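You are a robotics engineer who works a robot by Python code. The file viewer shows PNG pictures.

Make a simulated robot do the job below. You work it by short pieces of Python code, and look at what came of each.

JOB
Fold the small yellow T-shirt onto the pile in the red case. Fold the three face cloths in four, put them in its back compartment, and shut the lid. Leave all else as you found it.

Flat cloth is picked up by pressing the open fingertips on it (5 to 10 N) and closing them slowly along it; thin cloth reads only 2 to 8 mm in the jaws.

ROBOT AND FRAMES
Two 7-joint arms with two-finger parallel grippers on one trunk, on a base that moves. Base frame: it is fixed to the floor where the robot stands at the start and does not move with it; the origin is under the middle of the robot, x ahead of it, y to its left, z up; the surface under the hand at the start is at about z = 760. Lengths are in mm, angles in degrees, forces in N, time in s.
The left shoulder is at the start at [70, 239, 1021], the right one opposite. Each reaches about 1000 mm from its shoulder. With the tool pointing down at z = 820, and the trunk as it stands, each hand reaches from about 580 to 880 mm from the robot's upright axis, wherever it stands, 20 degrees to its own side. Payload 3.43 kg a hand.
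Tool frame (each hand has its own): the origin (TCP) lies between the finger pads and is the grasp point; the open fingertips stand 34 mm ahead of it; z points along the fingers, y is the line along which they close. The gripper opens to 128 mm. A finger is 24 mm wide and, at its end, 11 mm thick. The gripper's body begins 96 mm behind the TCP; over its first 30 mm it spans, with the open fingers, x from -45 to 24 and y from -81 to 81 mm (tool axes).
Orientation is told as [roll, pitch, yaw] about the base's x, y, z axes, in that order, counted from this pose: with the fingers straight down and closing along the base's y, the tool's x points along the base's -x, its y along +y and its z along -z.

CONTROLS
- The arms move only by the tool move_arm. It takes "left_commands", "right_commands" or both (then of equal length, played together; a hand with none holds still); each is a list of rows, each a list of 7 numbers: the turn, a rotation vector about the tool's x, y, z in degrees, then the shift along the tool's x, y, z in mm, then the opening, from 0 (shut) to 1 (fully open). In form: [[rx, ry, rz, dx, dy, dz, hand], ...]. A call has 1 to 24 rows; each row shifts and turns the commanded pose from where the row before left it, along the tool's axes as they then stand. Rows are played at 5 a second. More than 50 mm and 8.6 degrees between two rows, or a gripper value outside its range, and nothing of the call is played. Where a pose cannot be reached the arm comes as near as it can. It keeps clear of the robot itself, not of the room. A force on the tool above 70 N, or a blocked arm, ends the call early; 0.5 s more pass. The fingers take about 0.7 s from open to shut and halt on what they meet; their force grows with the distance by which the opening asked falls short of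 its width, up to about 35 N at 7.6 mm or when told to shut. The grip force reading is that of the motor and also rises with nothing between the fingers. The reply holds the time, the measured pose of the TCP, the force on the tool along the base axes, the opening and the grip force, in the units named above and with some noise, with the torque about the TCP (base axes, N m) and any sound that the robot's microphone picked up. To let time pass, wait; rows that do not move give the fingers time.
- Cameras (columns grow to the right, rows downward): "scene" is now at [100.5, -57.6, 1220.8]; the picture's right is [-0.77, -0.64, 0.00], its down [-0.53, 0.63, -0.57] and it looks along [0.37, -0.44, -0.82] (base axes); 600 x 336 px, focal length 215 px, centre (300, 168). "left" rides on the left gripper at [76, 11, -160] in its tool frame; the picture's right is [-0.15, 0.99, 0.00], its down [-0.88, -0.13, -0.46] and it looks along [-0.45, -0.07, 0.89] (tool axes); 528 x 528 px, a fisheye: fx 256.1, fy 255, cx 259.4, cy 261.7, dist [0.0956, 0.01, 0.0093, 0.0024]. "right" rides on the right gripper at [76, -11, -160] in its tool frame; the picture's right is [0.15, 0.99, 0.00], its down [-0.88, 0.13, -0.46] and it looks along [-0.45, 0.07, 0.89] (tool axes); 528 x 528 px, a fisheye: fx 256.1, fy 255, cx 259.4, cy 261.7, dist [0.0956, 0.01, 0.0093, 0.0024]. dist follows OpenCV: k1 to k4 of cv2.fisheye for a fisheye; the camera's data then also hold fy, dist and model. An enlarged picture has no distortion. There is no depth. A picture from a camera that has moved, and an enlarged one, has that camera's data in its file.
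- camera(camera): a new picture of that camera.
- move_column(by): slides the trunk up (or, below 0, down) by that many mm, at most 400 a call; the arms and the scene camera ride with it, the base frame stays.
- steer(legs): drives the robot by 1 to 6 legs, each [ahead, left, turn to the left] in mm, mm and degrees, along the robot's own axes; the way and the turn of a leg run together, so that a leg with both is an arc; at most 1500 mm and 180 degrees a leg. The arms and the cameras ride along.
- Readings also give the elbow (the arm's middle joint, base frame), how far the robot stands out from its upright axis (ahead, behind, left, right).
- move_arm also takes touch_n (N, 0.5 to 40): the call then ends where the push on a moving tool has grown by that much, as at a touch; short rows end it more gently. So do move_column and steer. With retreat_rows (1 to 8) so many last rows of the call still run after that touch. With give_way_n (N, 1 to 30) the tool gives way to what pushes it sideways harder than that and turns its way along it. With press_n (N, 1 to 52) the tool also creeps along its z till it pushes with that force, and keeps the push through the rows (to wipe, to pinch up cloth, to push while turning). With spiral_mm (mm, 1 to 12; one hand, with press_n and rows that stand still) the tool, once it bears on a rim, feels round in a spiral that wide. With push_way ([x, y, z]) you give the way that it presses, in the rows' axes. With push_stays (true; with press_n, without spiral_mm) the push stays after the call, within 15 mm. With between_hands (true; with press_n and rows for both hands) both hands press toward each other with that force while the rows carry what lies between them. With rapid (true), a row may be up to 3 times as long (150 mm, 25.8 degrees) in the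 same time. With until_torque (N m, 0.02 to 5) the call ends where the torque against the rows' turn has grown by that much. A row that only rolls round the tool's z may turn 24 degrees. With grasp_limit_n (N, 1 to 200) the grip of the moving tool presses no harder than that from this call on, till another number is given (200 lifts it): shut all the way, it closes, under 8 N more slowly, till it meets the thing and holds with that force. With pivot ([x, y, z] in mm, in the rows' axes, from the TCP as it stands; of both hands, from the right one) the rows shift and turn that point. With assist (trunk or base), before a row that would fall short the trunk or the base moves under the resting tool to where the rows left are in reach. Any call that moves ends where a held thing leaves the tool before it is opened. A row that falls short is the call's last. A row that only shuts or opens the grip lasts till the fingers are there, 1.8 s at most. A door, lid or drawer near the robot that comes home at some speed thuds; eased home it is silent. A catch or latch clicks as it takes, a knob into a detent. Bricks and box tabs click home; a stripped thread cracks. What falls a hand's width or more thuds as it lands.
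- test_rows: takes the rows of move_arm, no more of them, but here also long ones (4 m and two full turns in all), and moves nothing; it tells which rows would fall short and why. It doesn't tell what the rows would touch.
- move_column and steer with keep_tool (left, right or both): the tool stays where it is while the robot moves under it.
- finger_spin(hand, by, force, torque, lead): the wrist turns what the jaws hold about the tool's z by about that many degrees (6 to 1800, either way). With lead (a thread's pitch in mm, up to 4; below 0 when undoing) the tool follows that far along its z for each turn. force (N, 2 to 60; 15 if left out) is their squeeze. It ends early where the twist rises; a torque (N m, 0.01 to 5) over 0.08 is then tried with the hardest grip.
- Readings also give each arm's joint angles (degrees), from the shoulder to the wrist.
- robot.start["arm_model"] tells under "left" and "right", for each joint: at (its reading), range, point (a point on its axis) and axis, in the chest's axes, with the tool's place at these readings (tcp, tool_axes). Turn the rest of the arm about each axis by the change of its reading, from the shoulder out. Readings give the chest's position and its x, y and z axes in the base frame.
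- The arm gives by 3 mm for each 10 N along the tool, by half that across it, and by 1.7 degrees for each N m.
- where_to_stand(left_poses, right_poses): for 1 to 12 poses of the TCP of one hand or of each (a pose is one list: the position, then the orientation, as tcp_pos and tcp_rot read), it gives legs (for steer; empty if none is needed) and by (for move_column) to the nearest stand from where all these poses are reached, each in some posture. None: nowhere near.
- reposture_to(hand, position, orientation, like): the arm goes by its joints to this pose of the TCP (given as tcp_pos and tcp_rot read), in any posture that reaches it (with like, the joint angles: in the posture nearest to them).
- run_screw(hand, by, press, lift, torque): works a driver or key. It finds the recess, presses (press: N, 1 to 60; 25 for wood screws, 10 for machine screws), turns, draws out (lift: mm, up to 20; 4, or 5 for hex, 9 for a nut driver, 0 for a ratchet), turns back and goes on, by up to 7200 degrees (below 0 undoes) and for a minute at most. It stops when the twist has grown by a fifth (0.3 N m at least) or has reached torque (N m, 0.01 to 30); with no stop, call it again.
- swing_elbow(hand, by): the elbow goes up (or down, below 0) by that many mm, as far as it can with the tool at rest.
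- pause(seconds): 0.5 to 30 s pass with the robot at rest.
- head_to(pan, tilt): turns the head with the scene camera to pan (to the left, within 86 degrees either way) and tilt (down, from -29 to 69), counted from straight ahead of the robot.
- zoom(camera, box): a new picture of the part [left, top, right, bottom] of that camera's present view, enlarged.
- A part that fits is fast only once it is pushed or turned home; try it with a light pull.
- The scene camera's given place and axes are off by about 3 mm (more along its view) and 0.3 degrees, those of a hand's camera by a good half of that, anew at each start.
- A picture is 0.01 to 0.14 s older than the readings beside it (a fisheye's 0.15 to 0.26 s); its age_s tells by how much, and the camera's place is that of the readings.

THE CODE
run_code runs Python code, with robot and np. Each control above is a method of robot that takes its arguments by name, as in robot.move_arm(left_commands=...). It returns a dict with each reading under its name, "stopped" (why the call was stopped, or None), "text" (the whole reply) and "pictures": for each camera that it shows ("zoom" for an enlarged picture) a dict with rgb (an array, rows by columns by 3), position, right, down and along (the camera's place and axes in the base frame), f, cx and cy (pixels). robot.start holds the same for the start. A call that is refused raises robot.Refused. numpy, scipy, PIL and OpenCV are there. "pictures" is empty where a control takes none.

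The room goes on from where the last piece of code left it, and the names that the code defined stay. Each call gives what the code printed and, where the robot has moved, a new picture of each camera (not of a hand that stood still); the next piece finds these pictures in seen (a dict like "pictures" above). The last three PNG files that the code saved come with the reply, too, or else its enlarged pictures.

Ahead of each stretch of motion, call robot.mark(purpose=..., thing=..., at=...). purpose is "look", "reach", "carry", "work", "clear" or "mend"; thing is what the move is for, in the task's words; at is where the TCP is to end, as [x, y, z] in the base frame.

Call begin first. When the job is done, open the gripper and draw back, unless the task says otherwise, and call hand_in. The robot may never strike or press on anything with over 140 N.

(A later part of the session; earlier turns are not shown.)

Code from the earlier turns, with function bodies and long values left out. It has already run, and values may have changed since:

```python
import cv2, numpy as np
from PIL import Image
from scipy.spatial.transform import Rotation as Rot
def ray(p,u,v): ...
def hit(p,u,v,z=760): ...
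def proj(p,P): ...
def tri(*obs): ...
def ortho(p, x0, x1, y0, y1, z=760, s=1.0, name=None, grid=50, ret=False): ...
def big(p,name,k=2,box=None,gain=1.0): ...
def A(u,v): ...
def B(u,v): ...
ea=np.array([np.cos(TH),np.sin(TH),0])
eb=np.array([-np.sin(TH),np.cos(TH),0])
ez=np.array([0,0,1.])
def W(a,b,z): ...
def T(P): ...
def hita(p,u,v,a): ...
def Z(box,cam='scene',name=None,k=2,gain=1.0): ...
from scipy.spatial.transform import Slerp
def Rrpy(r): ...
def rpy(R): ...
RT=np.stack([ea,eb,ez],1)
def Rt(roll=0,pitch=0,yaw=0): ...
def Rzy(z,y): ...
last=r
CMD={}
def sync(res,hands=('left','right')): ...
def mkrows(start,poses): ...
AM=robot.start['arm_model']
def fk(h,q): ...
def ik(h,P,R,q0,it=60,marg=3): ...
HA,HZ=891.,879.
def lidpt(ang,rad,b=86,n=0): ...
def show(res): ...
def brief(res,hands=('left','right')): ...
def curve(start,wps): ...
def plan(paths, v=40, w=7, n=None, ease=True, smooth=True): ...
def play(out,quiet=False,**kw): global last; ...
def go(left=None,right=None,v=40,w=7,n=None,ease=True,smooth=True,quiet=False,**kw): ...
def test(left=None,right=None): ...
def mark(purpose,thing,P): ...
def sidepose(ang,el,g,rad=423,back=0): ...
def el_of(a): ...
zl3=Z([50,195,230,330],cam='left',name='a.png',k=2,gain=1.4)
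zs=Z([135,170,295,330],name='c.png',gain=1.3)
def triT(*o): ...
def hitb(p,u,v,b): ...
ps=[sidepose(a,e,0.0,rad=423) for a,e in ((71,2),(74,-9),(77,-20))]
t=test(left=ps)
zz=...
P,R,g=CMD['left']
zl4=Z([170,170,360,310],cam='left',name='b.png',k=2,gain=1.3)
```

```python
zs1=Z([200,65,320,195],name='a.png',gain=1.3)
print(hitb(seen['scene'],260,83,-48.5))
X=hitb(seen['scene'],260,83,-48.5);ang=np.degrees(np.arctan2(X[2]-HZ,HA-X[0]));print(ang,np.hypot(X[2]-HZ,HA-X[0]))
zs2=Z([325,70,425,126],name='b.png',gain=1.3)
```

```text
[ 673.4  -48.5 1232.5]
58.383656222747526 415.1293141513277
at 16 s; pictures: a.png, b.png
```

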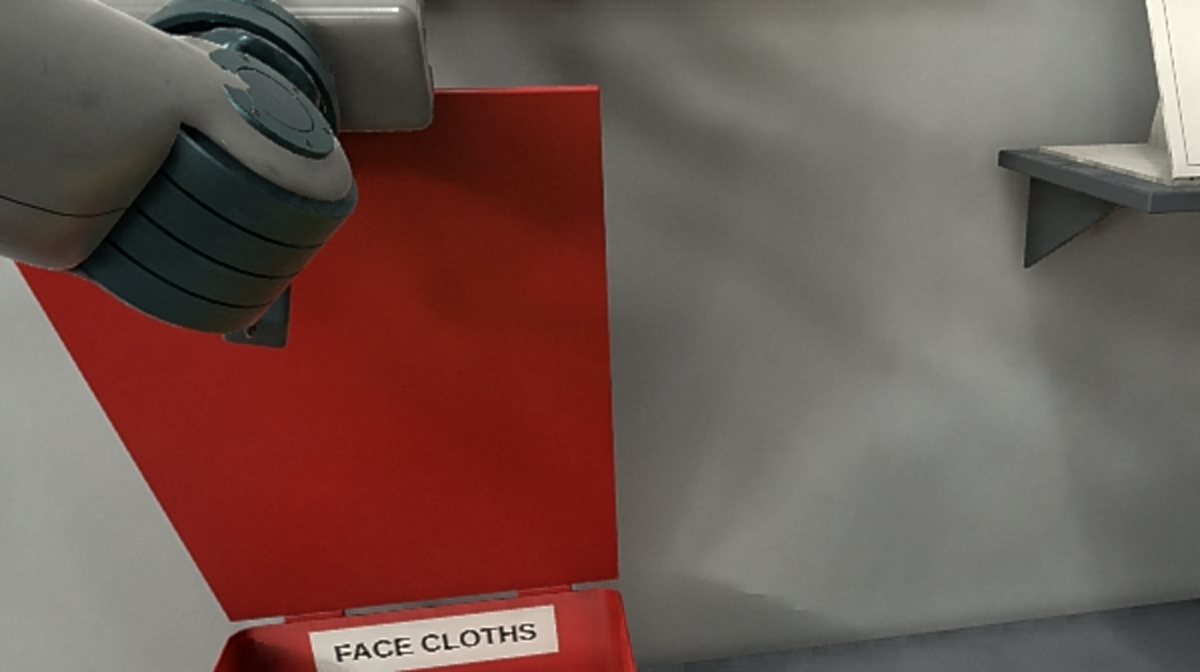

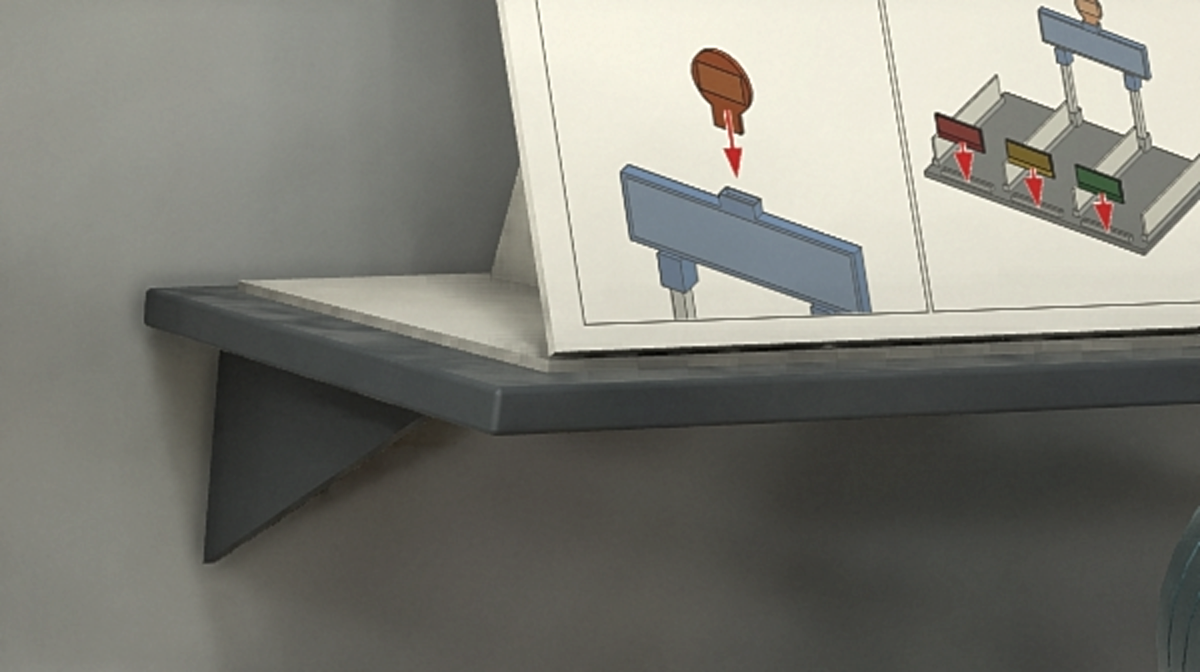

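```python
X=hita(zs2,146,291,975);print('shelf back',X,'front',hitb(zs2,498,392,X[1]),'bracket',hita(zs2,207,562,975))
def cage(ang,gap,near=0,d=30,rad=200,da=0,yaw=30):
    t=np.radians(ang);n=np.array([np.sin(t),0,np.cos(t)]);bb=np.array([0,1.,0]);y=np.radians(yaw)
    z=bb*np.cos(y)+n*np.sin(y);yp=n*np.cos(y)-bb*np.sin(y)
    R=Rzy(z,-yp)
    tip=lidpt(ang,rad,b=-48.5+d,n=-2+near)+ea*da
    return tip+RT@(yp*gap/2-z*34),R,gap/128
p1=cage(60.5,56,near=-14,d=-25)
mid=(W(640,-250,1010),Slerp([0,1],Rot.from_matrix([CMD['right'][1],p1[1]]))(0.6).as_matrix(),0.6)
print(T(p1[0]),p1[1])
t=test(right=[mid,p1,cage(60.5,24),cage(70,24),cage(80,24),cage(90,24),cage(100,24)])
if 'every' in t:
    mark('mend','lid of the red case',cage(60.5,24)[0])
    res=go(right=[mid,p1],v=40,w=7.5)
```

```text
shelf back [ 975.  -365.2 1168.1] front [ 746.9 -365.2 1168.1] bracket [ 975.  -394.8 1078.2]
[ 784.9 -116.9 1048.8] [[ 0.5 -0.6  0.6]
 [-0.1  0.6  0.8]
 [-0.9 -0.4  0.2]]
every row is in reach
t=20.4 stopped=None
 right T=[ 658.  -231.3 1018. ] rpyT=[-22.1 -70.   67.8] F=[0.1 0.6 2.6] w=72.9 gf=0.1 q=[153, 83, -145, 125, -95, 22, -172] el=[255.0, -624.0, 1073.0]
  * right hand out of reach, approached as far as the arm can: row 12 (row 12: joint 3, 7 at its end (1 is at the shoulder); short by 8.0 mm and 3.0 degrees)
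  * right joints allow a turn about the tool's z of: [340.0, 0.0]
at 20 s; pictures: scene, right
```

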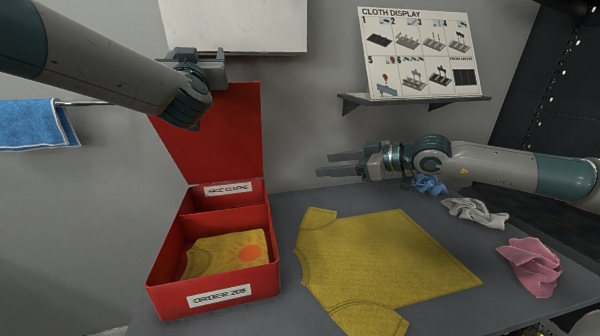

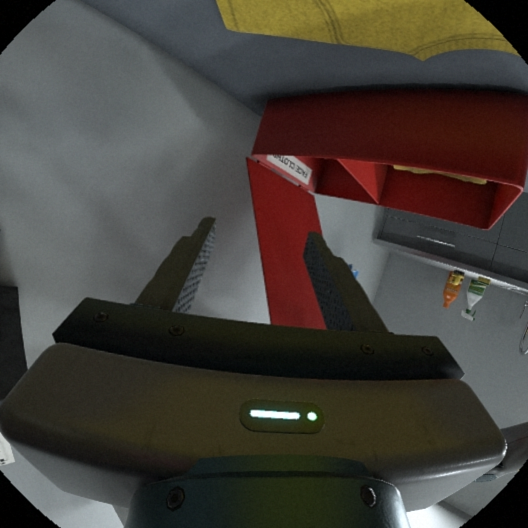

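```python
def chest(res=None):
    res=res or last
    return np.array(res['chest position']),np.array(res['chest axes']).T
def ikW(h,P,R,q0=None,ch=None,**k):
    c,Rc=ch or chest()
    return ik(h,Rc.T@(P-c),Rc.T@R,last[h+'_joint angles'] if q0 is None else q0,**k)
def elbowW(h,q,ch=None):
    c,Rc=ch or chest();return T(c+Rc@fk(h,q)[2][3])
def sols(h,P,R,ch=None,n=40,seed=0):
    rg=np.array(AM[h]['range']);rs=np.random.RandomState(seed);o=[]
    for i in range(n):
        q,e=ikW(h,P,R,rs.uniform(rg[:,0],rg[:,1]),ch)
        if e<2:o.append(q)
    return o
def margin(h,q):
    rg=np.array(AM[h]['range']);return np.minimum(q-rg[:,0],rg[:,1]-q).min()
def testp(out):
    N=len(next(iter(out.values())));idx=np.unique(np.round(np.linspace(0,N-1,min(N,24))).astype(int))
    t=robot.test_rows(**{h+'_commands':mkrows(CMD[h],[p[i] for i in idx]) for h,p in out.items()})['text']
    return t
for nm,p in (('60',cage(60.5,24)),('95',cage(95,24))):
    print(nm)
    for q in sorted(sols('right',p[0],p[1]),key=lambda q:elbowW('right',q)[2]): print('  ',np.round(q),elbowW('right',q))
print(testp(plan({'right':[p1]})))
```

```text
60
   [ 44.  23.  -3.  95.  91. -50. -64.] [ 442.4 -321.1  760.8]
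   [ 45.  26.  -7.  95.  94. -46. -65.] [ 441.3 -344.8  769.8]
   [ 49.  39. -25.  95. 111. -29. -71.] [ 439.1 -420.5  820.7]
   [ 50.  40. -27.  95. 113. -28. -72.] [ 439.1 -425.   825.1]
   [ 73.  55. -70.  95.  20.  15.  38.] [ 441.6 -493.   953.2]
   [  76.   55.  -74.   95. -151.  -16. -150.] [ 442.2 -495.1  965.6]
   [  80.   56.  -81.   95. -140.  -18. -159.] [ 442.9 -497.1  982.5]
   [ 82.  56. -82.  95.  42.  18.  19.] [ 443.1 -497.5  987.1]
   [  84.   56.  -86.   95. -133.  -19. -165.] [ 443.6 -497.9  996. ]
95
   [ 66.  26. -17.  69.  88. -57. -34.] [ 513.3 -325.2  895.5]
   [ 69.  32. -29.  69.  97. -50. -34.] [ 509.5 -357.6  915.9]
   [ 70.  33. -32.  69. 100. -48. -34.] [ 508.2 -365.4  921.8]
   [ 88.  44. -74.  69. -37.  29. 127.] [ 495.3 -422.9 1019. ]
   [ 88.  44. -75.  69. -36.  29. 126.] [ 495.1 -423.3 1020.8]
   [ 113.   41. -125.   69.   38.   29.   76.] [ 483.7 -409.5 1139.8]
   [ 111.  -11.  120.   69.  -34.  -96. -101.] [ 499.8  -85.5 1159.7]
   [ 118.   37. -136.   69. -127.  -33. -112.] [ 482.1 -393.7 1166.1]
   [ -62.  143.   44.   69. -127.  -33. -112.] [ 482.1 -393.4 1166.7]
every row is in reach
at 20 s; pictures: scene
```

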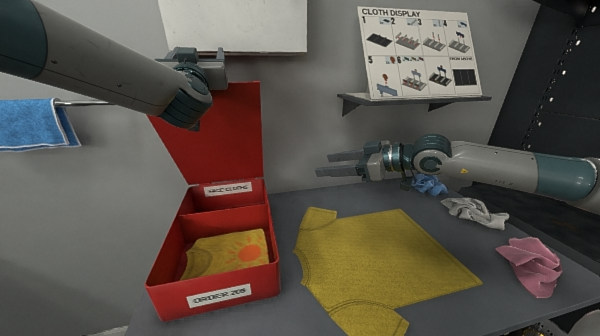

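```python
res=go(right=[p1],v=35,w=6)
```

```text
t=22.8 stopped=None
 right T=[ 784.7 -117.  1048.8] rpyT=[-120.3  -60.5 -179.7] F=[-0.8  2.5  3.2] w=56.0 gf=0.0 q=[101, 61, -110, 94, -123, -32, -168] el=[416.0, -527.0, 1055.0]
  * right joints allow a turn about the tool's z of: [350.0, -30.0]
at 23 s; pictures: scene, right
```

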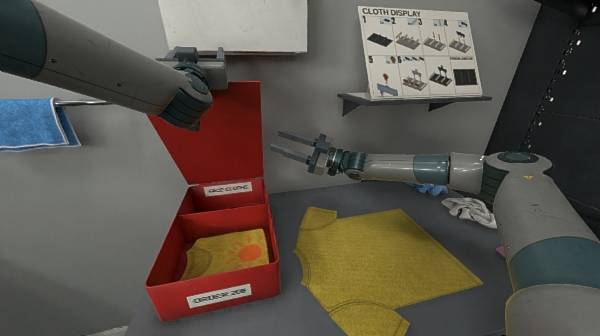

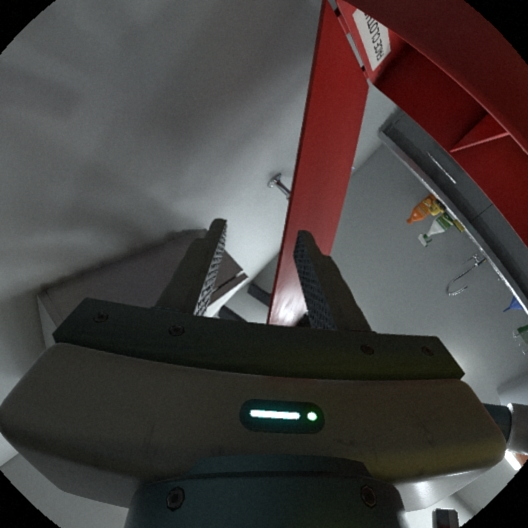

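```python
def overlay(p,pts,name,k=2,col=(0,255,0),gain=1.0):
    im=np.clip(cv2.resize(p['rgb'],None,fx=k,fy=k,interpolation=cv2.INTER_CUBIC)*float(gain),0,255).astype(np.uint8)
    for P in pts:
        u=(proj(p,P)+.5)*k-.5;cv2.circle(im,(int(u[0]),int(u[1])),3,col,-1)
    Image.fromarray(im).save(name)
overlay(seen['right'],[lidpt(60.5,r_,b=b) for r_ in range(0,400,25) for b in (-48.5,219)],'a.png',gain=1.4)
print(testp(plan({'right':[cage(60.5,50,near=-12),cage(60.5,24),cage(70,24),cage(80,24),cage(90,24),cage(100,24)]},v=10)))
```

```text
every row is in reach
at 23 s; pictures: scene, a.png
```

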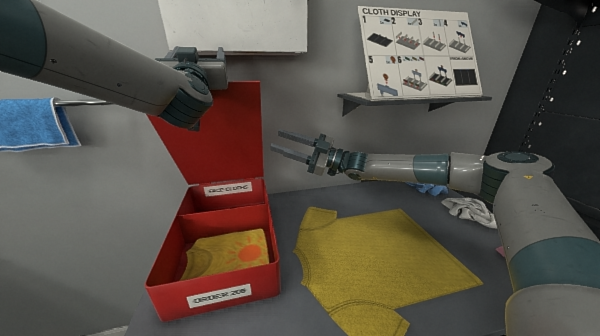

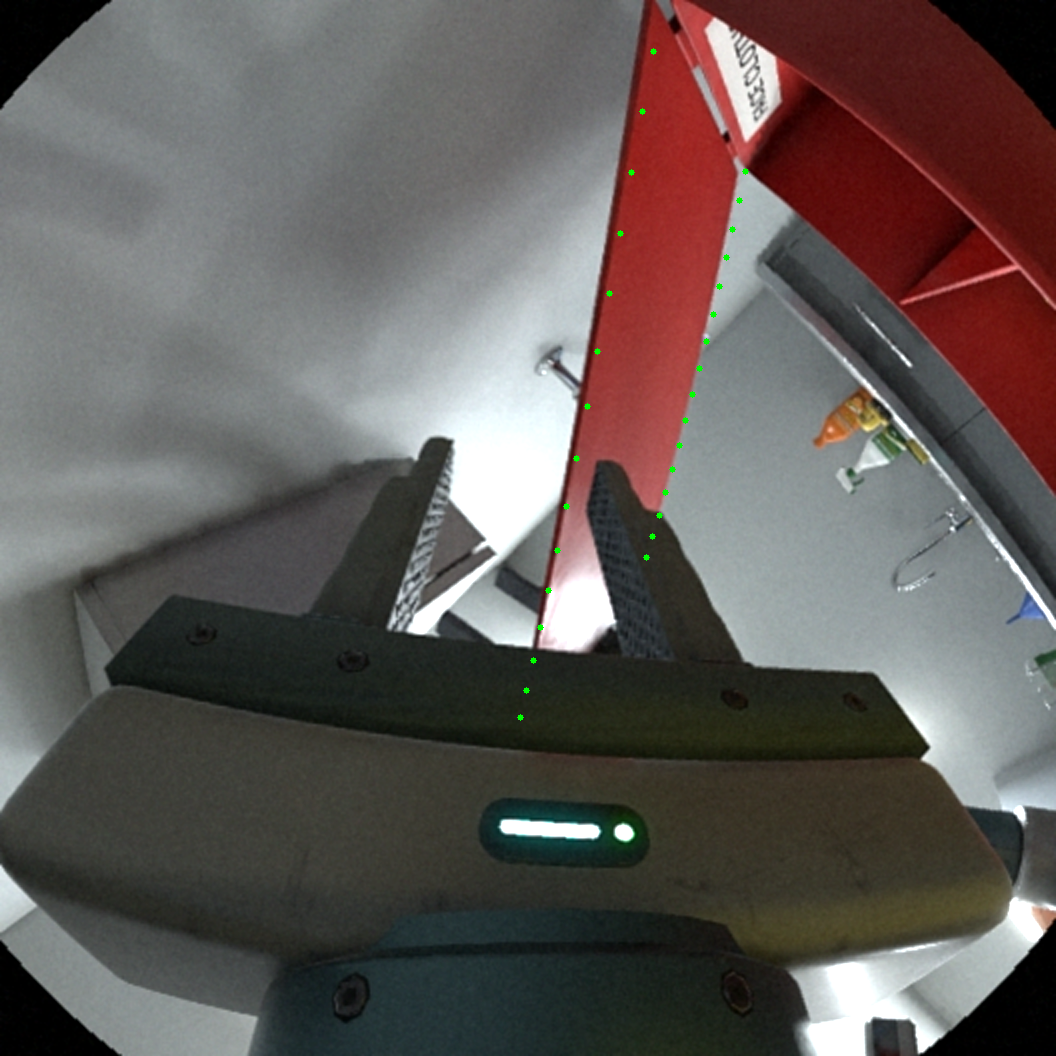

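```python
HA,HZ=895.,880.
res=go(right=[cage(60,52,near=-12,d=20),cage(60,24),cage(63,24)],v=18,w=5)
P,R,g=CMD['left']
Rl=Rzy([np.cos(np.radians(5)),0,-np.sin(np.radians(5))],[0,1,0])
out=plan({'left':[(W(715,87,1296),R,0.8),(W(640,95,1280),Rl,0.8)],'right':[cage(68,24),cage(76,24)]},v=25)
t=testp(out);print(t)
if 'every' in t:
    res=play(out)
```

```text
t=24.4 stopped=None
 right T=[ 796.4  -54.  1054.1] rpyT=[-119.8  -62.9  179.5] F=[-1.   1.6  2. ] w=24.1 gf=0.6 q=[89, 56, -91, 95, -129, -19, -164] el=[447.0, -496.0, 1014.0]
  * right joints allow a turn about the tool's z of: [350.0, -30.0]
every row is in reach
t=27.0 stopped=None
 left T=[ 638.8   96.8 1281.4] rpyT=[  1.1 -84.4  -1.5] F=[-0.6 -3.1  4.1] w=102.9 gf=0.0 q=[152, 15, -118, 110, -128, 58, -72] el=[213.0, 370.0, 1386.0]
 right T=[ 837.8  -53.4 1071.9] rpyT=[-119.7  -75.9  179.4] F=[-0.6  2.4  2.9] w=23.9 gf=0.1 q=[102, 52, -106, 87, -132, -20, -142] el=[460.0, -473.0, 1075.0]
  * left joints allow a turn about the tool's z of: [120.0, -300.0]
  * right joints allow a turn about the tool's z of: [330.0, -50.0]
at 27 s; pictures: scene, right, left
```

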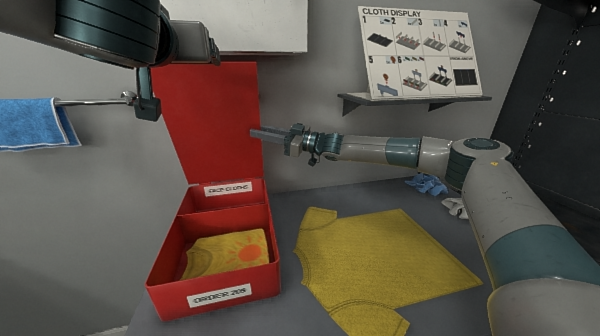

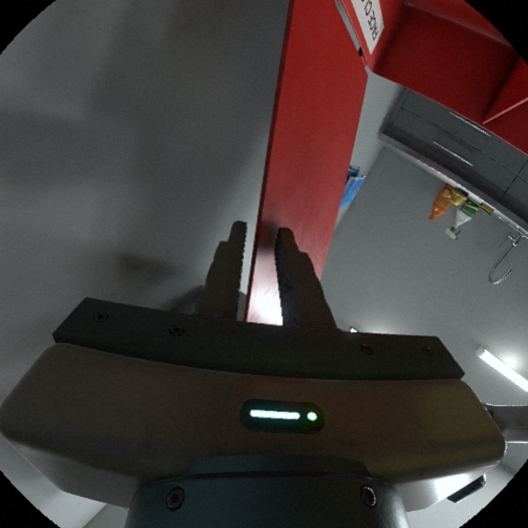

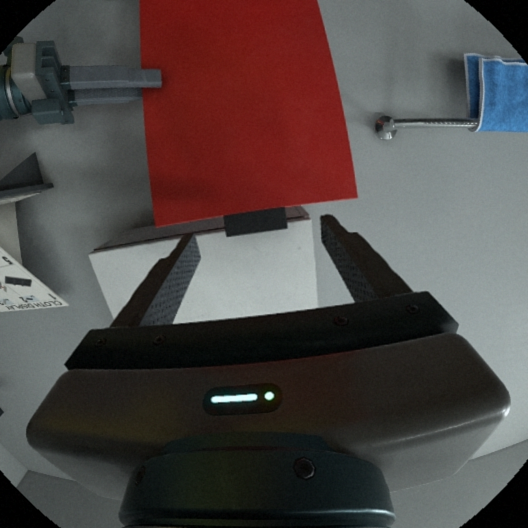

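```python
mark('work','lid of the red case',cage(84,24)[0])
res=go(right=[cage(80,24),cage(84,24)],n=10,ease=False,touch_n=3.5)
zl4=Z([200,180,330,260],cam='left',name='b.png',k=2,gain=1.3)
```

```text
t=28.7 stopped=stopped in row 6 (right hand): the force on the tool changed by as much as was asked; the commanded pose now lies on the row's line, as far along as the tool got
 right T=[ 848.9  -52.7 1074. ] rpyT=[-120.2  -79.3 -179.7] F=[-0.7  2.4  2.3] w=24.1 gf=0.2 q=[106, 50, -110, 84, -133, -21, -136] el=[464.0, -464.0, 1091.0]
  * right joints allow a turn about the tool's z of: [320.0, -60.0]
  * stopped in row 6 (right hand): the force on the tool changed by as much as was asked; the commanded pose now lies on the row's line, as far along as the tool got
at 29 s; pictures: scene, right, b.png
```

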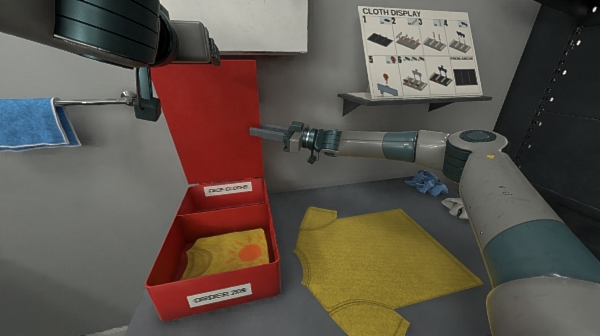

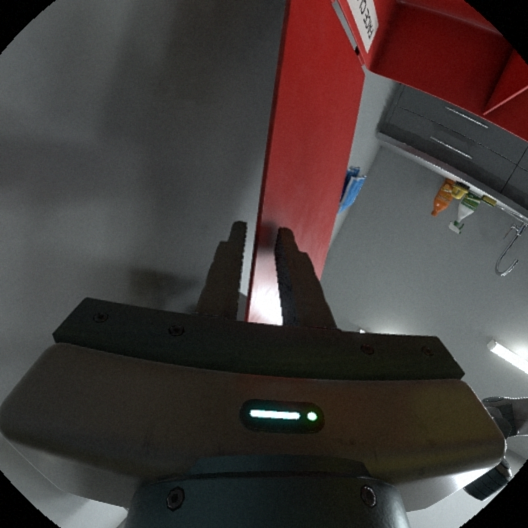

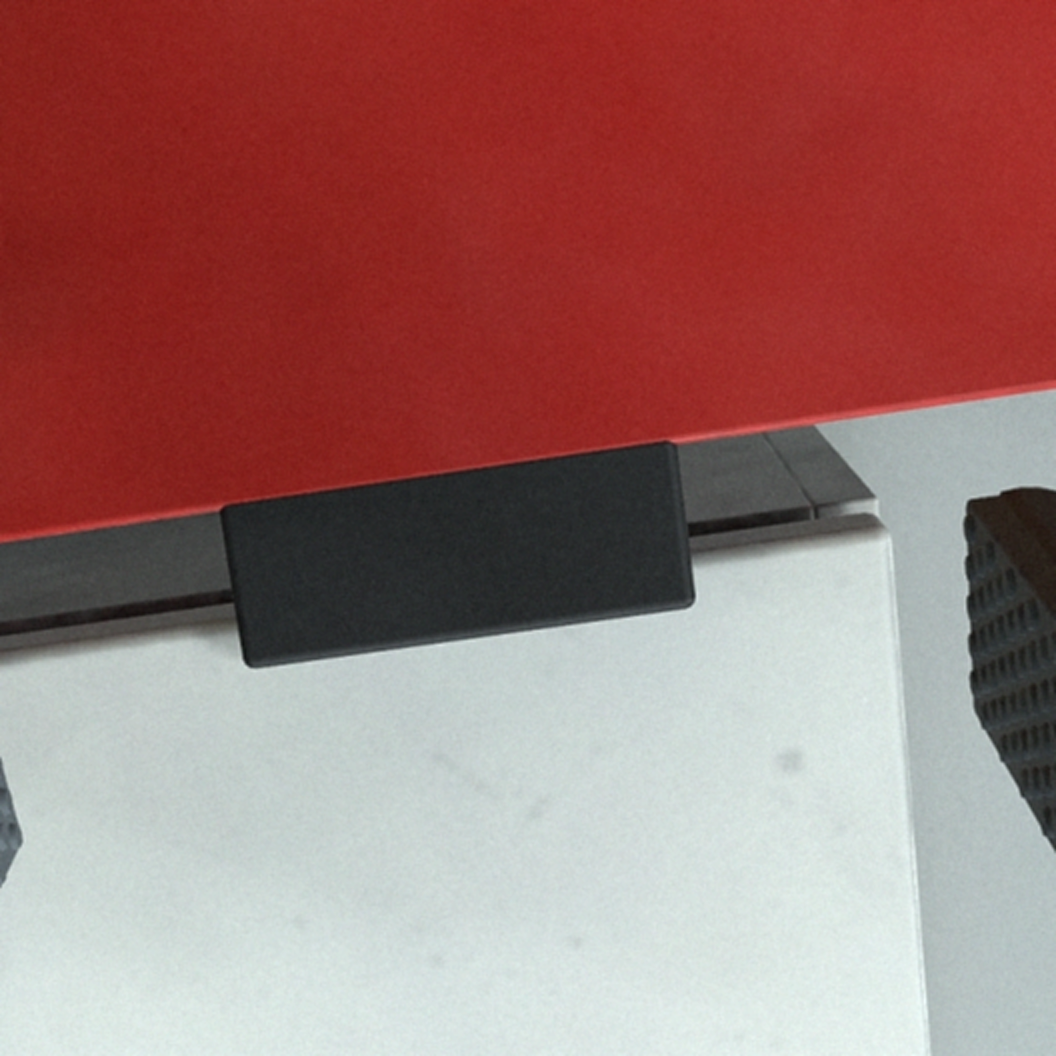

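```python
Rd=Rt(0,0,0)
hk=[(W(570,90,1080),Rt(0,-35,0),0.8),(W(520,86,945),Rt(0,-3,0),0.8),(W(514,86,882),Rd,0.8)]
out=plan({'left':hk},v=42,w=7.5)
t=testp(out);print(t)
t2=testp(plan({'left':hk+[(W(368,86,882),Rd,0.8)]},v=42,w=7.5));print(t2)
print(testp(plan({'right':[cage(83,24,da=-40),cage(88,24,da=-85),cage(93,24,da=-135),cage(97,24,da=-135)]},v=10)))
if 'every' in t and 'every' in t2:
    mark('reach','front wall of the red case',hk[-1][0])
    res=play(out)
```

```text
every row is in reach
every row is in reach
every row is in reach
t=32.8 stopped=None
 left T=[509.5  88.5 884.7] rpyT=[ 0.1  0.5 -0.4] F=[ 0.2 -0.4  0.3] w=102.9 gf=0.0 q=[125, 10, -117, 105, -59, 65, -112] el=[364.0, 367.0, 1251.0]
  * left joints allow a turn about the tool's z of: [70.0, -310.0]
at 33 s; pictures: scene, left
```

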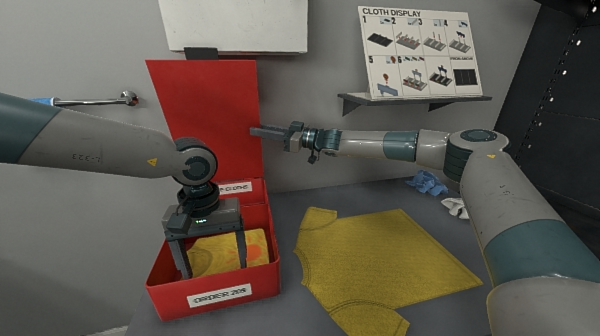

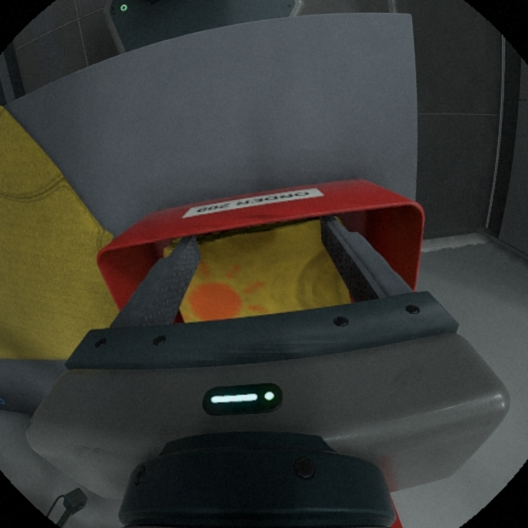

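```python
def play(out,quiet=False,**kw):
    global last
    N=len(next(iter(out.values())));nc=int(np.ceil(N/24));k=int(np.ceil(N/nc))
    for i in range(0,N,k):
        if i>0:
            pass
        args={h+'_commands':mkrows(CMD[h],p[i:i+k]) for h,p in out.items()}
        res=robot.move_arm(**args,**kw);last=res
        short='out of reach' in res['text']
        for h,p in out.items():
            e=p[i:i+k][-1];CMD[h]=[e[0],e[1],float(e[2])]
            dev=np.linalg.norm(np.array(res[h+'_tcp_pos'])-e[0]);dr=np.degrees(Rot.from_matrix(e[1].T@Rrpy(res[h+'_tcp_rot'])).magnitude())
            if res['stopped'] or short or 'press_n' in kw or 'give_way_n' in kw or dev>1.8 or dr>0.7: sync(res,[h])
        if res['stopped'] or short:
            res['bad']=True;break
    if not quiet or res.get('bad'): brief(res,list(out))
    return res
sync(last)
mark('work','red case',W(367,86,882))
res=go(left=[(W(502,86.5,882),Rd,0.8),(W(472,86,882),Rd,0.8)],right=[cage(79,24,da=-1),cage(81,24,da=-30)],n=8,touch_n=18)
```

```text
t=34.9 stopped=None
 left T=[474.2  86.1 883.5] rpyT=[ 0.1 -0.1  0.2] F=[ 6.6 -1.4  2.6] w=102.9 gf=0.1 q=[127, 11, -117, 112, -61, 62, -106] el=[354.0, 372.0, 1263.0]
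 right T=[ 825.4  -53.3 1076. ] rpyT=[-119.8  -80.9  179.5] F=[-0.6  2.3  2.5] w=23.9 gf=0.4 q=[106, 53, -108, 90, -132, -16, -137] el=[451.0, -481.0, 1089.0]
  * left joints allow a turn about the tool's z of: [70.0, -310.0]
  * right joints allow a turn about the tool's z of: [330.0, -60.0]
at 35 s; pictures: scene, right, left
```

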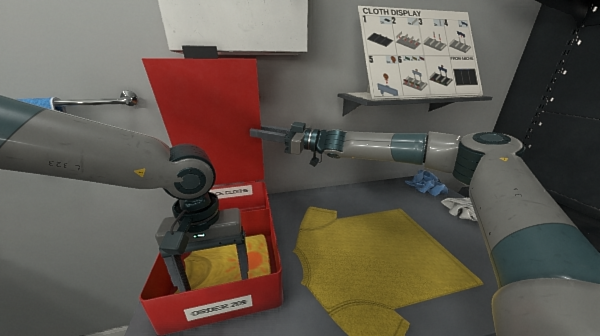

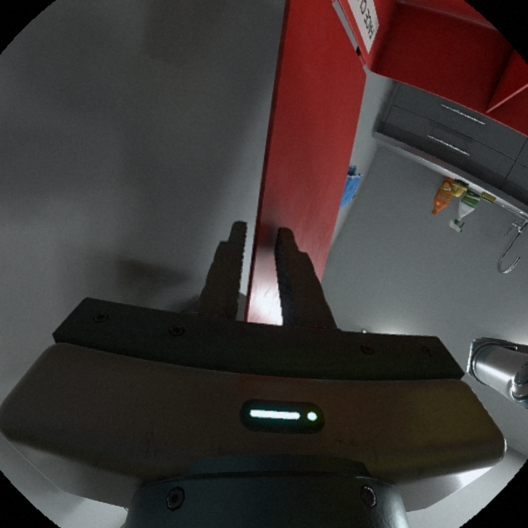

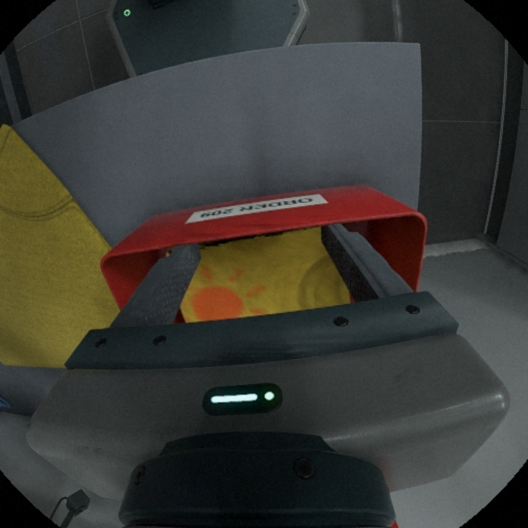

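```python
res=go(left=[(W(502-2-p,86,882),Rd,0.8) for p in (65,100,135)],right=[cage(a,24,da=-p) for a,p in ((84,65),(87.5,100),(91,135))],v=12,w=3)
zs=Z([100,170,320,335],name='a.png',gain=1.3)
```

```text
t=37.5 stopped=None
 left T=[366.4  86.6 882.5] rpyT=[-0.2  0.   0. ] F=[8.9 0.3 4. ] w=102.8 gf=0.1 q=[133, 12, -116, 130, -62, 54, -92] el=[322.0, 371.0, 1302.0]
 right T=[ 755.4  -53.4 1079.2] rpyT=[ 60.  -88.8  -0.4] F=[-0.1  2.2  3.1] w=23.9 gf=0.1 q=[111, 59, -109, 106, -128, -4, -131] el=[417.0, -517.0, 1100.0]
  * left joints allow a turn about the tool's z of: [90.0, -330.0]
  * right joints allow a turn about the tool's z of: [330.0, -70.0]
at 38 s; pictures: scene, right, left, a.png
```

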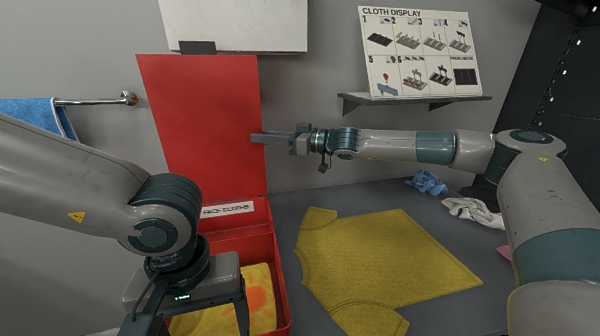

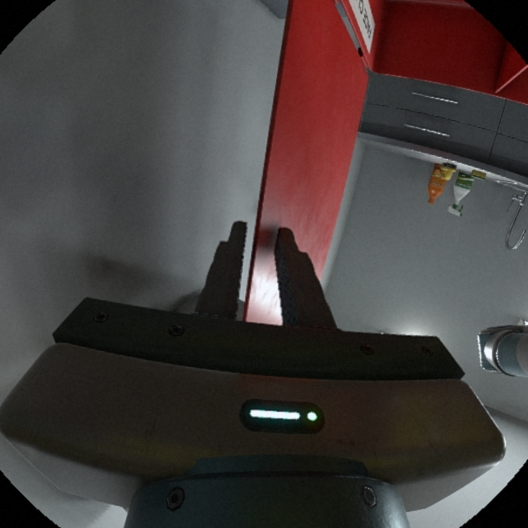

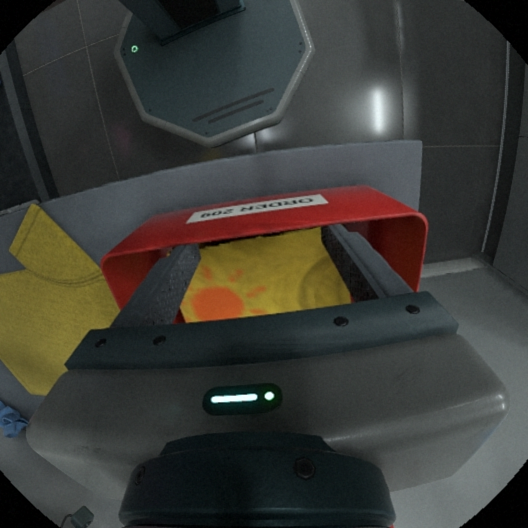

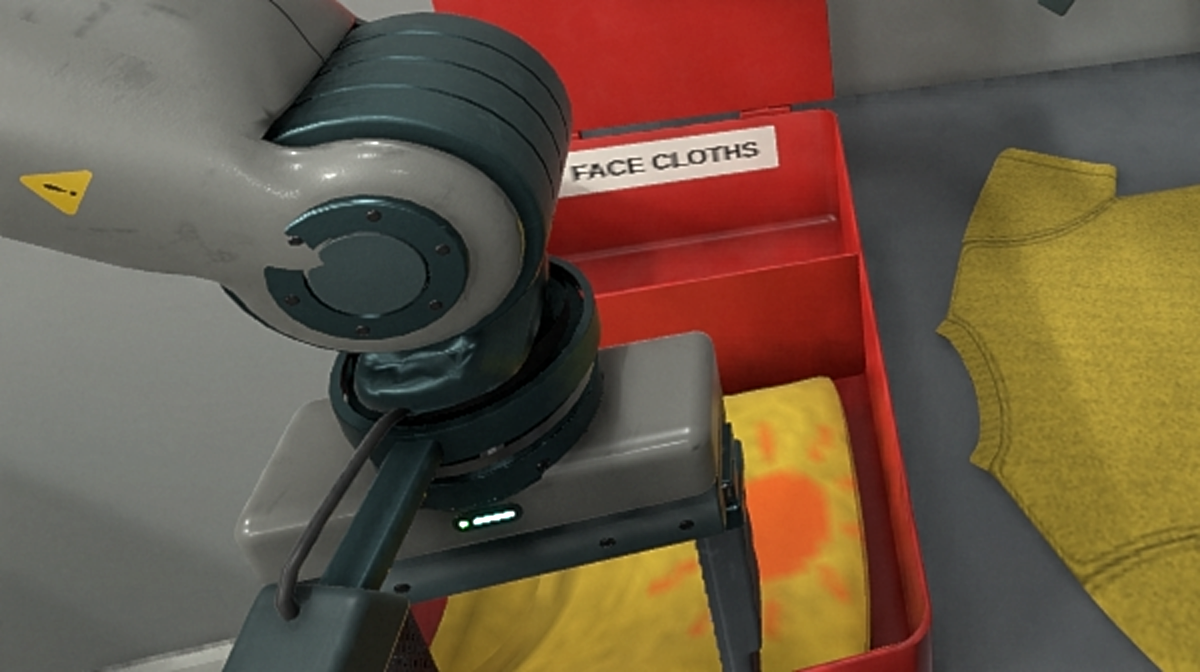

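```python
mark('work','lid of the red case',cage(96,24,da=-135)[0])
res=go(left=[(W(385,86,900),Rd,0.8),(W(440,86,985),Rd,0.8)],right=[cage(93.5,24,da=-135),cage(96,24,da=-135)],n=7)
zz=Z([140,10,300,110],name='a.png')
zs=Z([100,170,320,335],name='b.png',gain=1.3)
```

```text
t=39.6 stopped=None
 left T=[438.6  86.5 984.1] rpyT=[ 0.1  0.3 -0.3] F=[0.3 0.1 0. ] w=102.9 gf=0.0 q=[135, 15, -110, 112, -50, 71, -109] el=[305.0, 386.0, 1312.0]
 right T=[ 771.9  -53.3 1079.7] rpyT=[ 59.3 -84.3   0.5] F=[-0.1  2.1  3.1] w=23.9 gf=0.1 q=[119, 55, -120, 102, -128, -10, -123] el=[420.0, -501.0, 1137.0]
  * left joints allow a turn about the tool's z of: [80.0, -320.0]
  * right joints allow a turn about the tool's z of: [310.0, -80.0]
at 40 s; pictures: scene, right, left, a.png, b.png
```

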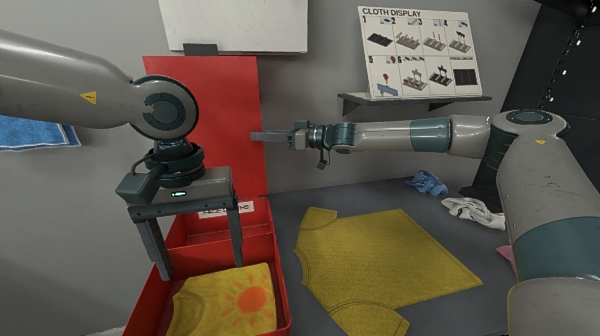

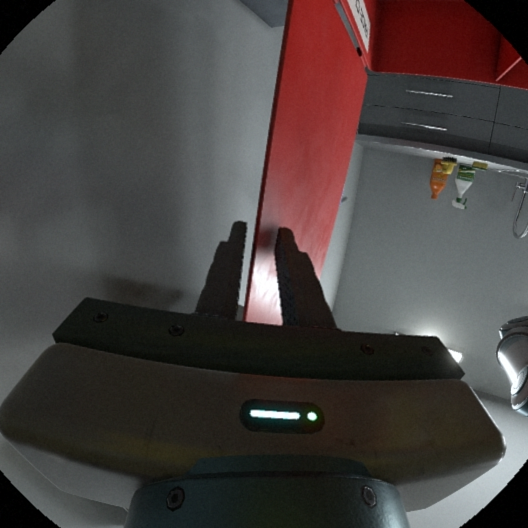

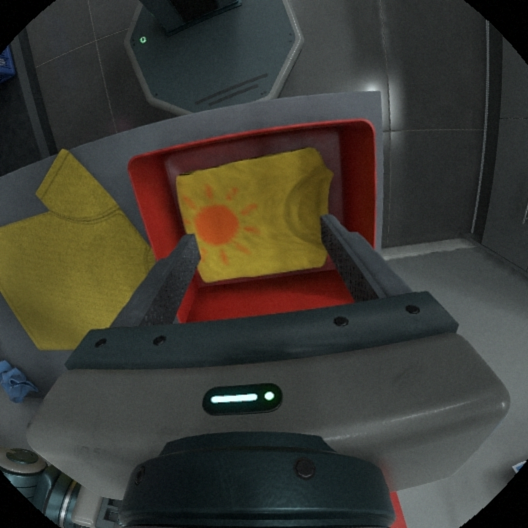

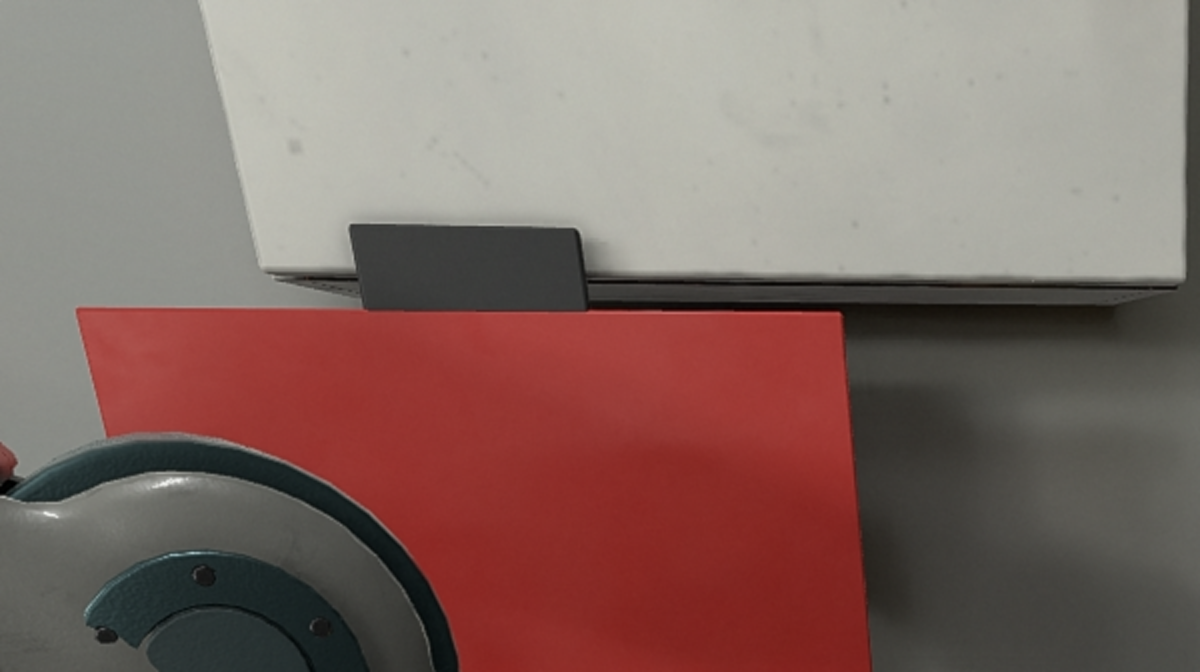

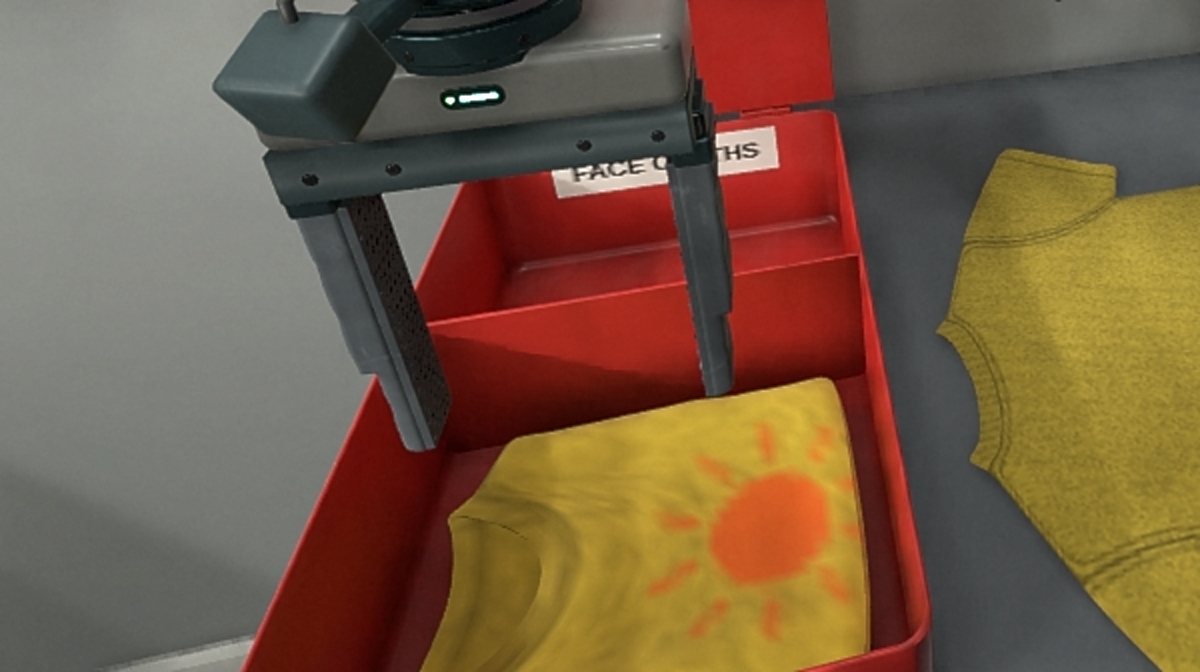

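```python
def orthoT(p,a0,a1,b0,b1,z=760,s=1.5,name=None,grid=50,gain=1.0,marks=()):
    xs=a1-np.arange(int((a1-a0)*s))/s; ys=b1-np.arange(int((b1-b0)*s))/s
    X,Y=np.meshgrid(xs,ys,indexing='ij')
    P=X[...,None]*ea+Y[...,None]*eb+z*ez
    uv=proj(p,P).astype(np.float32)
    im=cv2.remap(np.ascontiguousarray(p['rgb']),uv[...,0],uv[...,1],cv2.INTER_CUBIC)
    im=np.clip(im*float(gain),0,255).astype(np.uint8);raw=im.copy()
    if grid:
        ov=im.copy()
        As=range(int(np.ceil(a0/grid)*grid),int(a1)+1,grid);Bs=range(int(np.ceil(b0/grid)*grid),int(b1)+1,grid)
        for x in As: r_=int(round((a1-x)*s)); cv2.line(ov,(0,r_),(im.shape[1],r_),(255,255,255),1)
        for y in Bs: c=int(round((b1-y)*s)); cv2.line(ov,(c,0),(c,im.shape[0]),(255,255,255),1)
        im=cv2.addWeighted(im,0.82,ov,0.18,0)
        for x in As: cv2.putText(im,str(x),(2,int(round((a1-x)*s))-2),0,0.42,(0,255,255),1)
        for y in Bs: cv2.putText(im,str(y),(int(round((b1-y)*s))+2,12),0,0.42,(0,255,255),1)
    for a,b in marks: cv2.circle(im,(int((b1-b)*s),int((a1-a)*s)),3,(0,255,0),-1)
    if name: Image.fromarray(im).save(name)
    return raw
zl=Z([120,100,390,340],cam='left')
print(triT((zs,829,378),(seen['left'],203,282)),triT((zs,515,438),(seen['left'],322,267)),triT((zs,770,528),(seen['left'],216,225)))
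orthoT(zl,330,640,-80,250,z=790,s=3,name='a.png',gain=1.3)
zsh=Z([285,195,495,336],name='c.png',gain=1.3)
orthoT(zsh,280,880,-620,-60,z=762,s=1.7,name='b.png')
```

```text
(array([554.2, -21.7, 805.1]), [0.5, 0.5]) (array([558.7, 164.7, 800.1]), [0.5, 0.5]) (array([467.9,  18.6, 798.8]), [0.7, 0.7])
at 40 s; pictures: a.png, c.png, b.png
```

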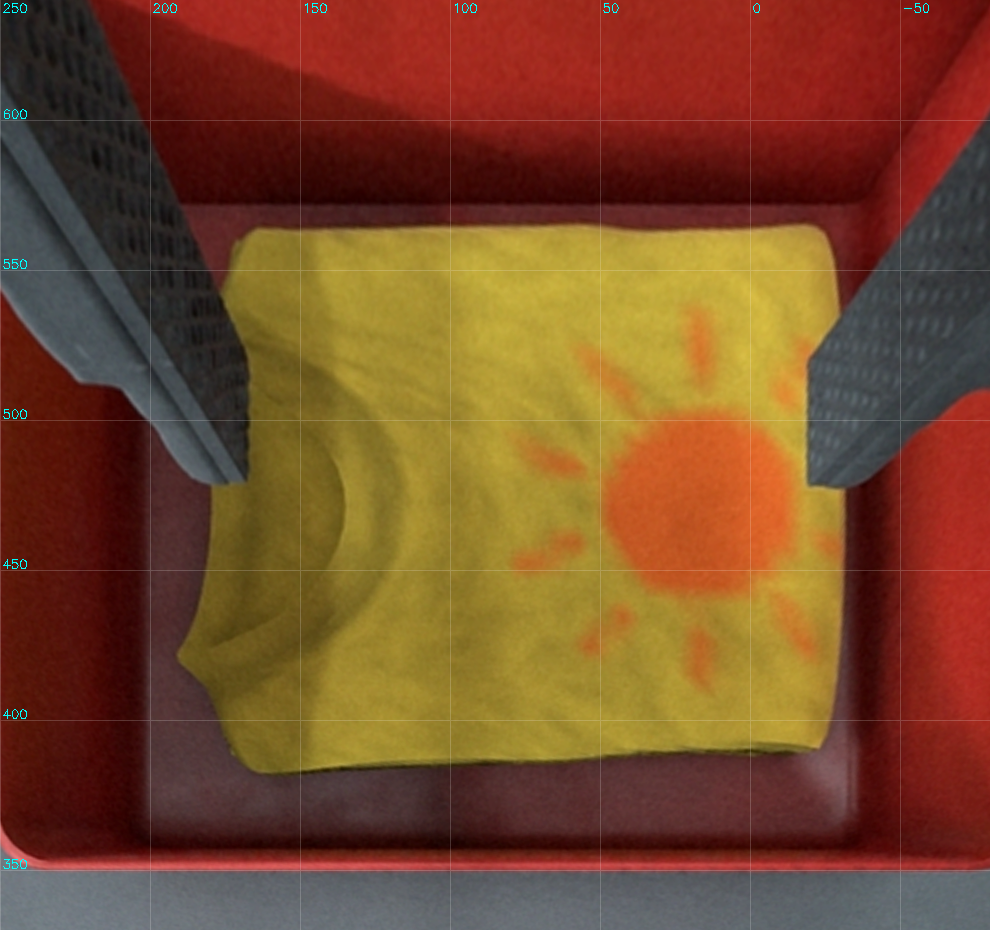

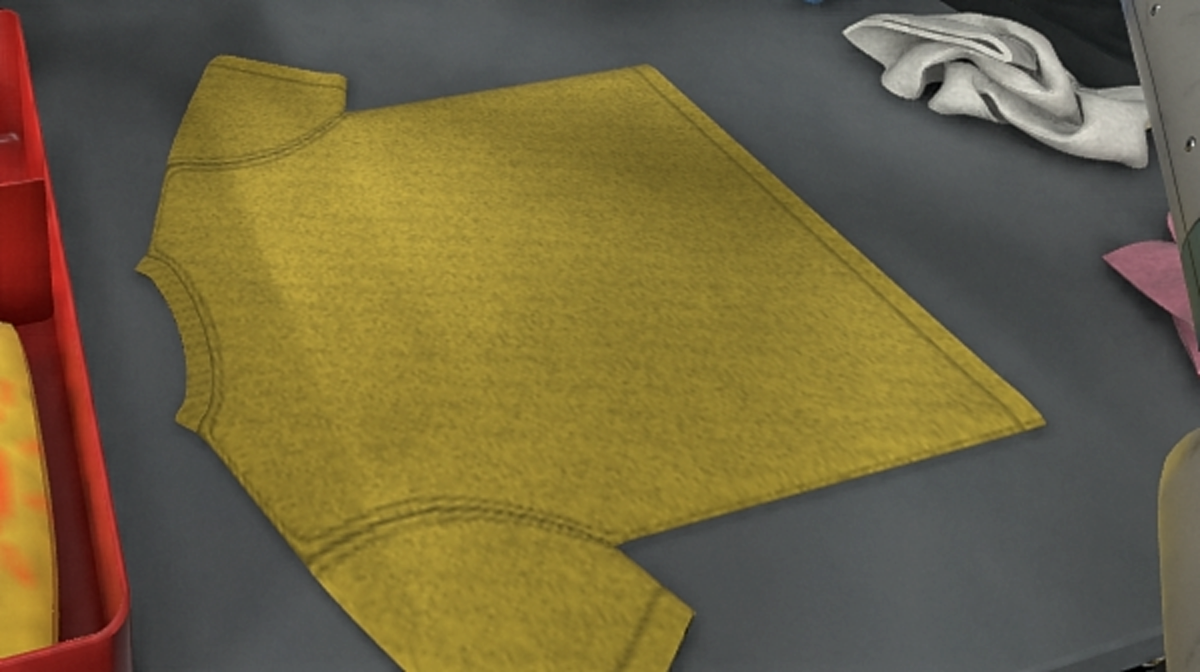

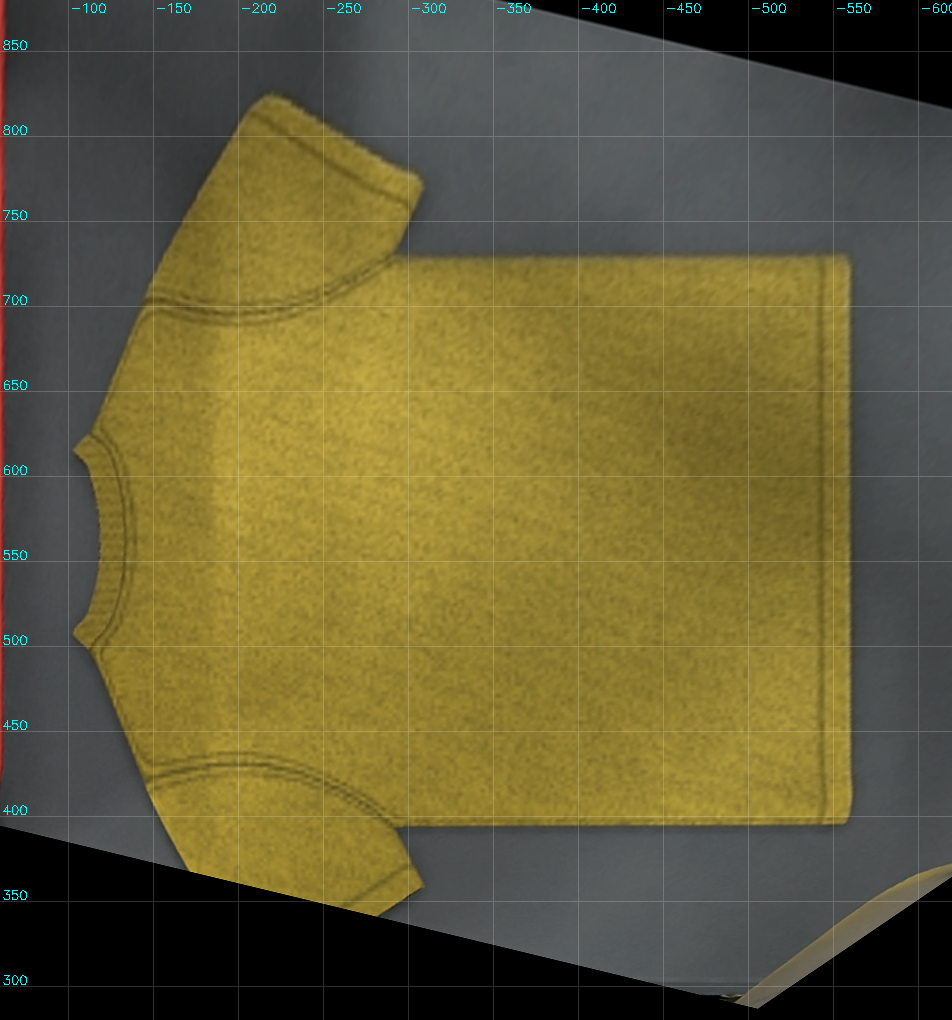

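```python
import time;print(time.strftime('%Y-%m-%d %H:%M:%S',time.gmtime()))
mark('clear','lid of the red case',cage(96.5,56,near=-12,d=-40,da=-135)[0])
res=go(right=[cage(96.5,52,near=-10,d=22,da=-135),cage(96.5,56,near=-12,d=-40,da=-135)],v=22)
robot.mark(purpose='look',thing='room to the right of the table',at=res['right_tcp_pos'])
r=robot.head_to(pan=-80,tilt=25);last=r
H2=r['pictures']['scene'];big(H2,'a.png',k=2,gain=1.8)
```

```text
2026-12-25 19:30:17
t=41.1 stopped=None
 right T=[ 775.  -130.9 1079. ] rpyT=[ 57.7 -83.7   2.2] F=[-0.5  2.4  3. ] w=56.0 gf=0.0 q=[130, 58, -137, 98, -136, -21, -113] el=[383.0, -527.0, 1161.0]
  * right joints allow a turn about the tool's z of: [290.0, -80.0]
Traceback (most recent call last):
  File "code30", line 7, in <module>
    H2=r['pictures']['scene'];big(H2,'a.png',k=2,gain=1.8)
       ~~~~~~~~~~~~~^^^^^^^^^
KeyError: 'scene'
at 43 s; pictures: scene, right
```

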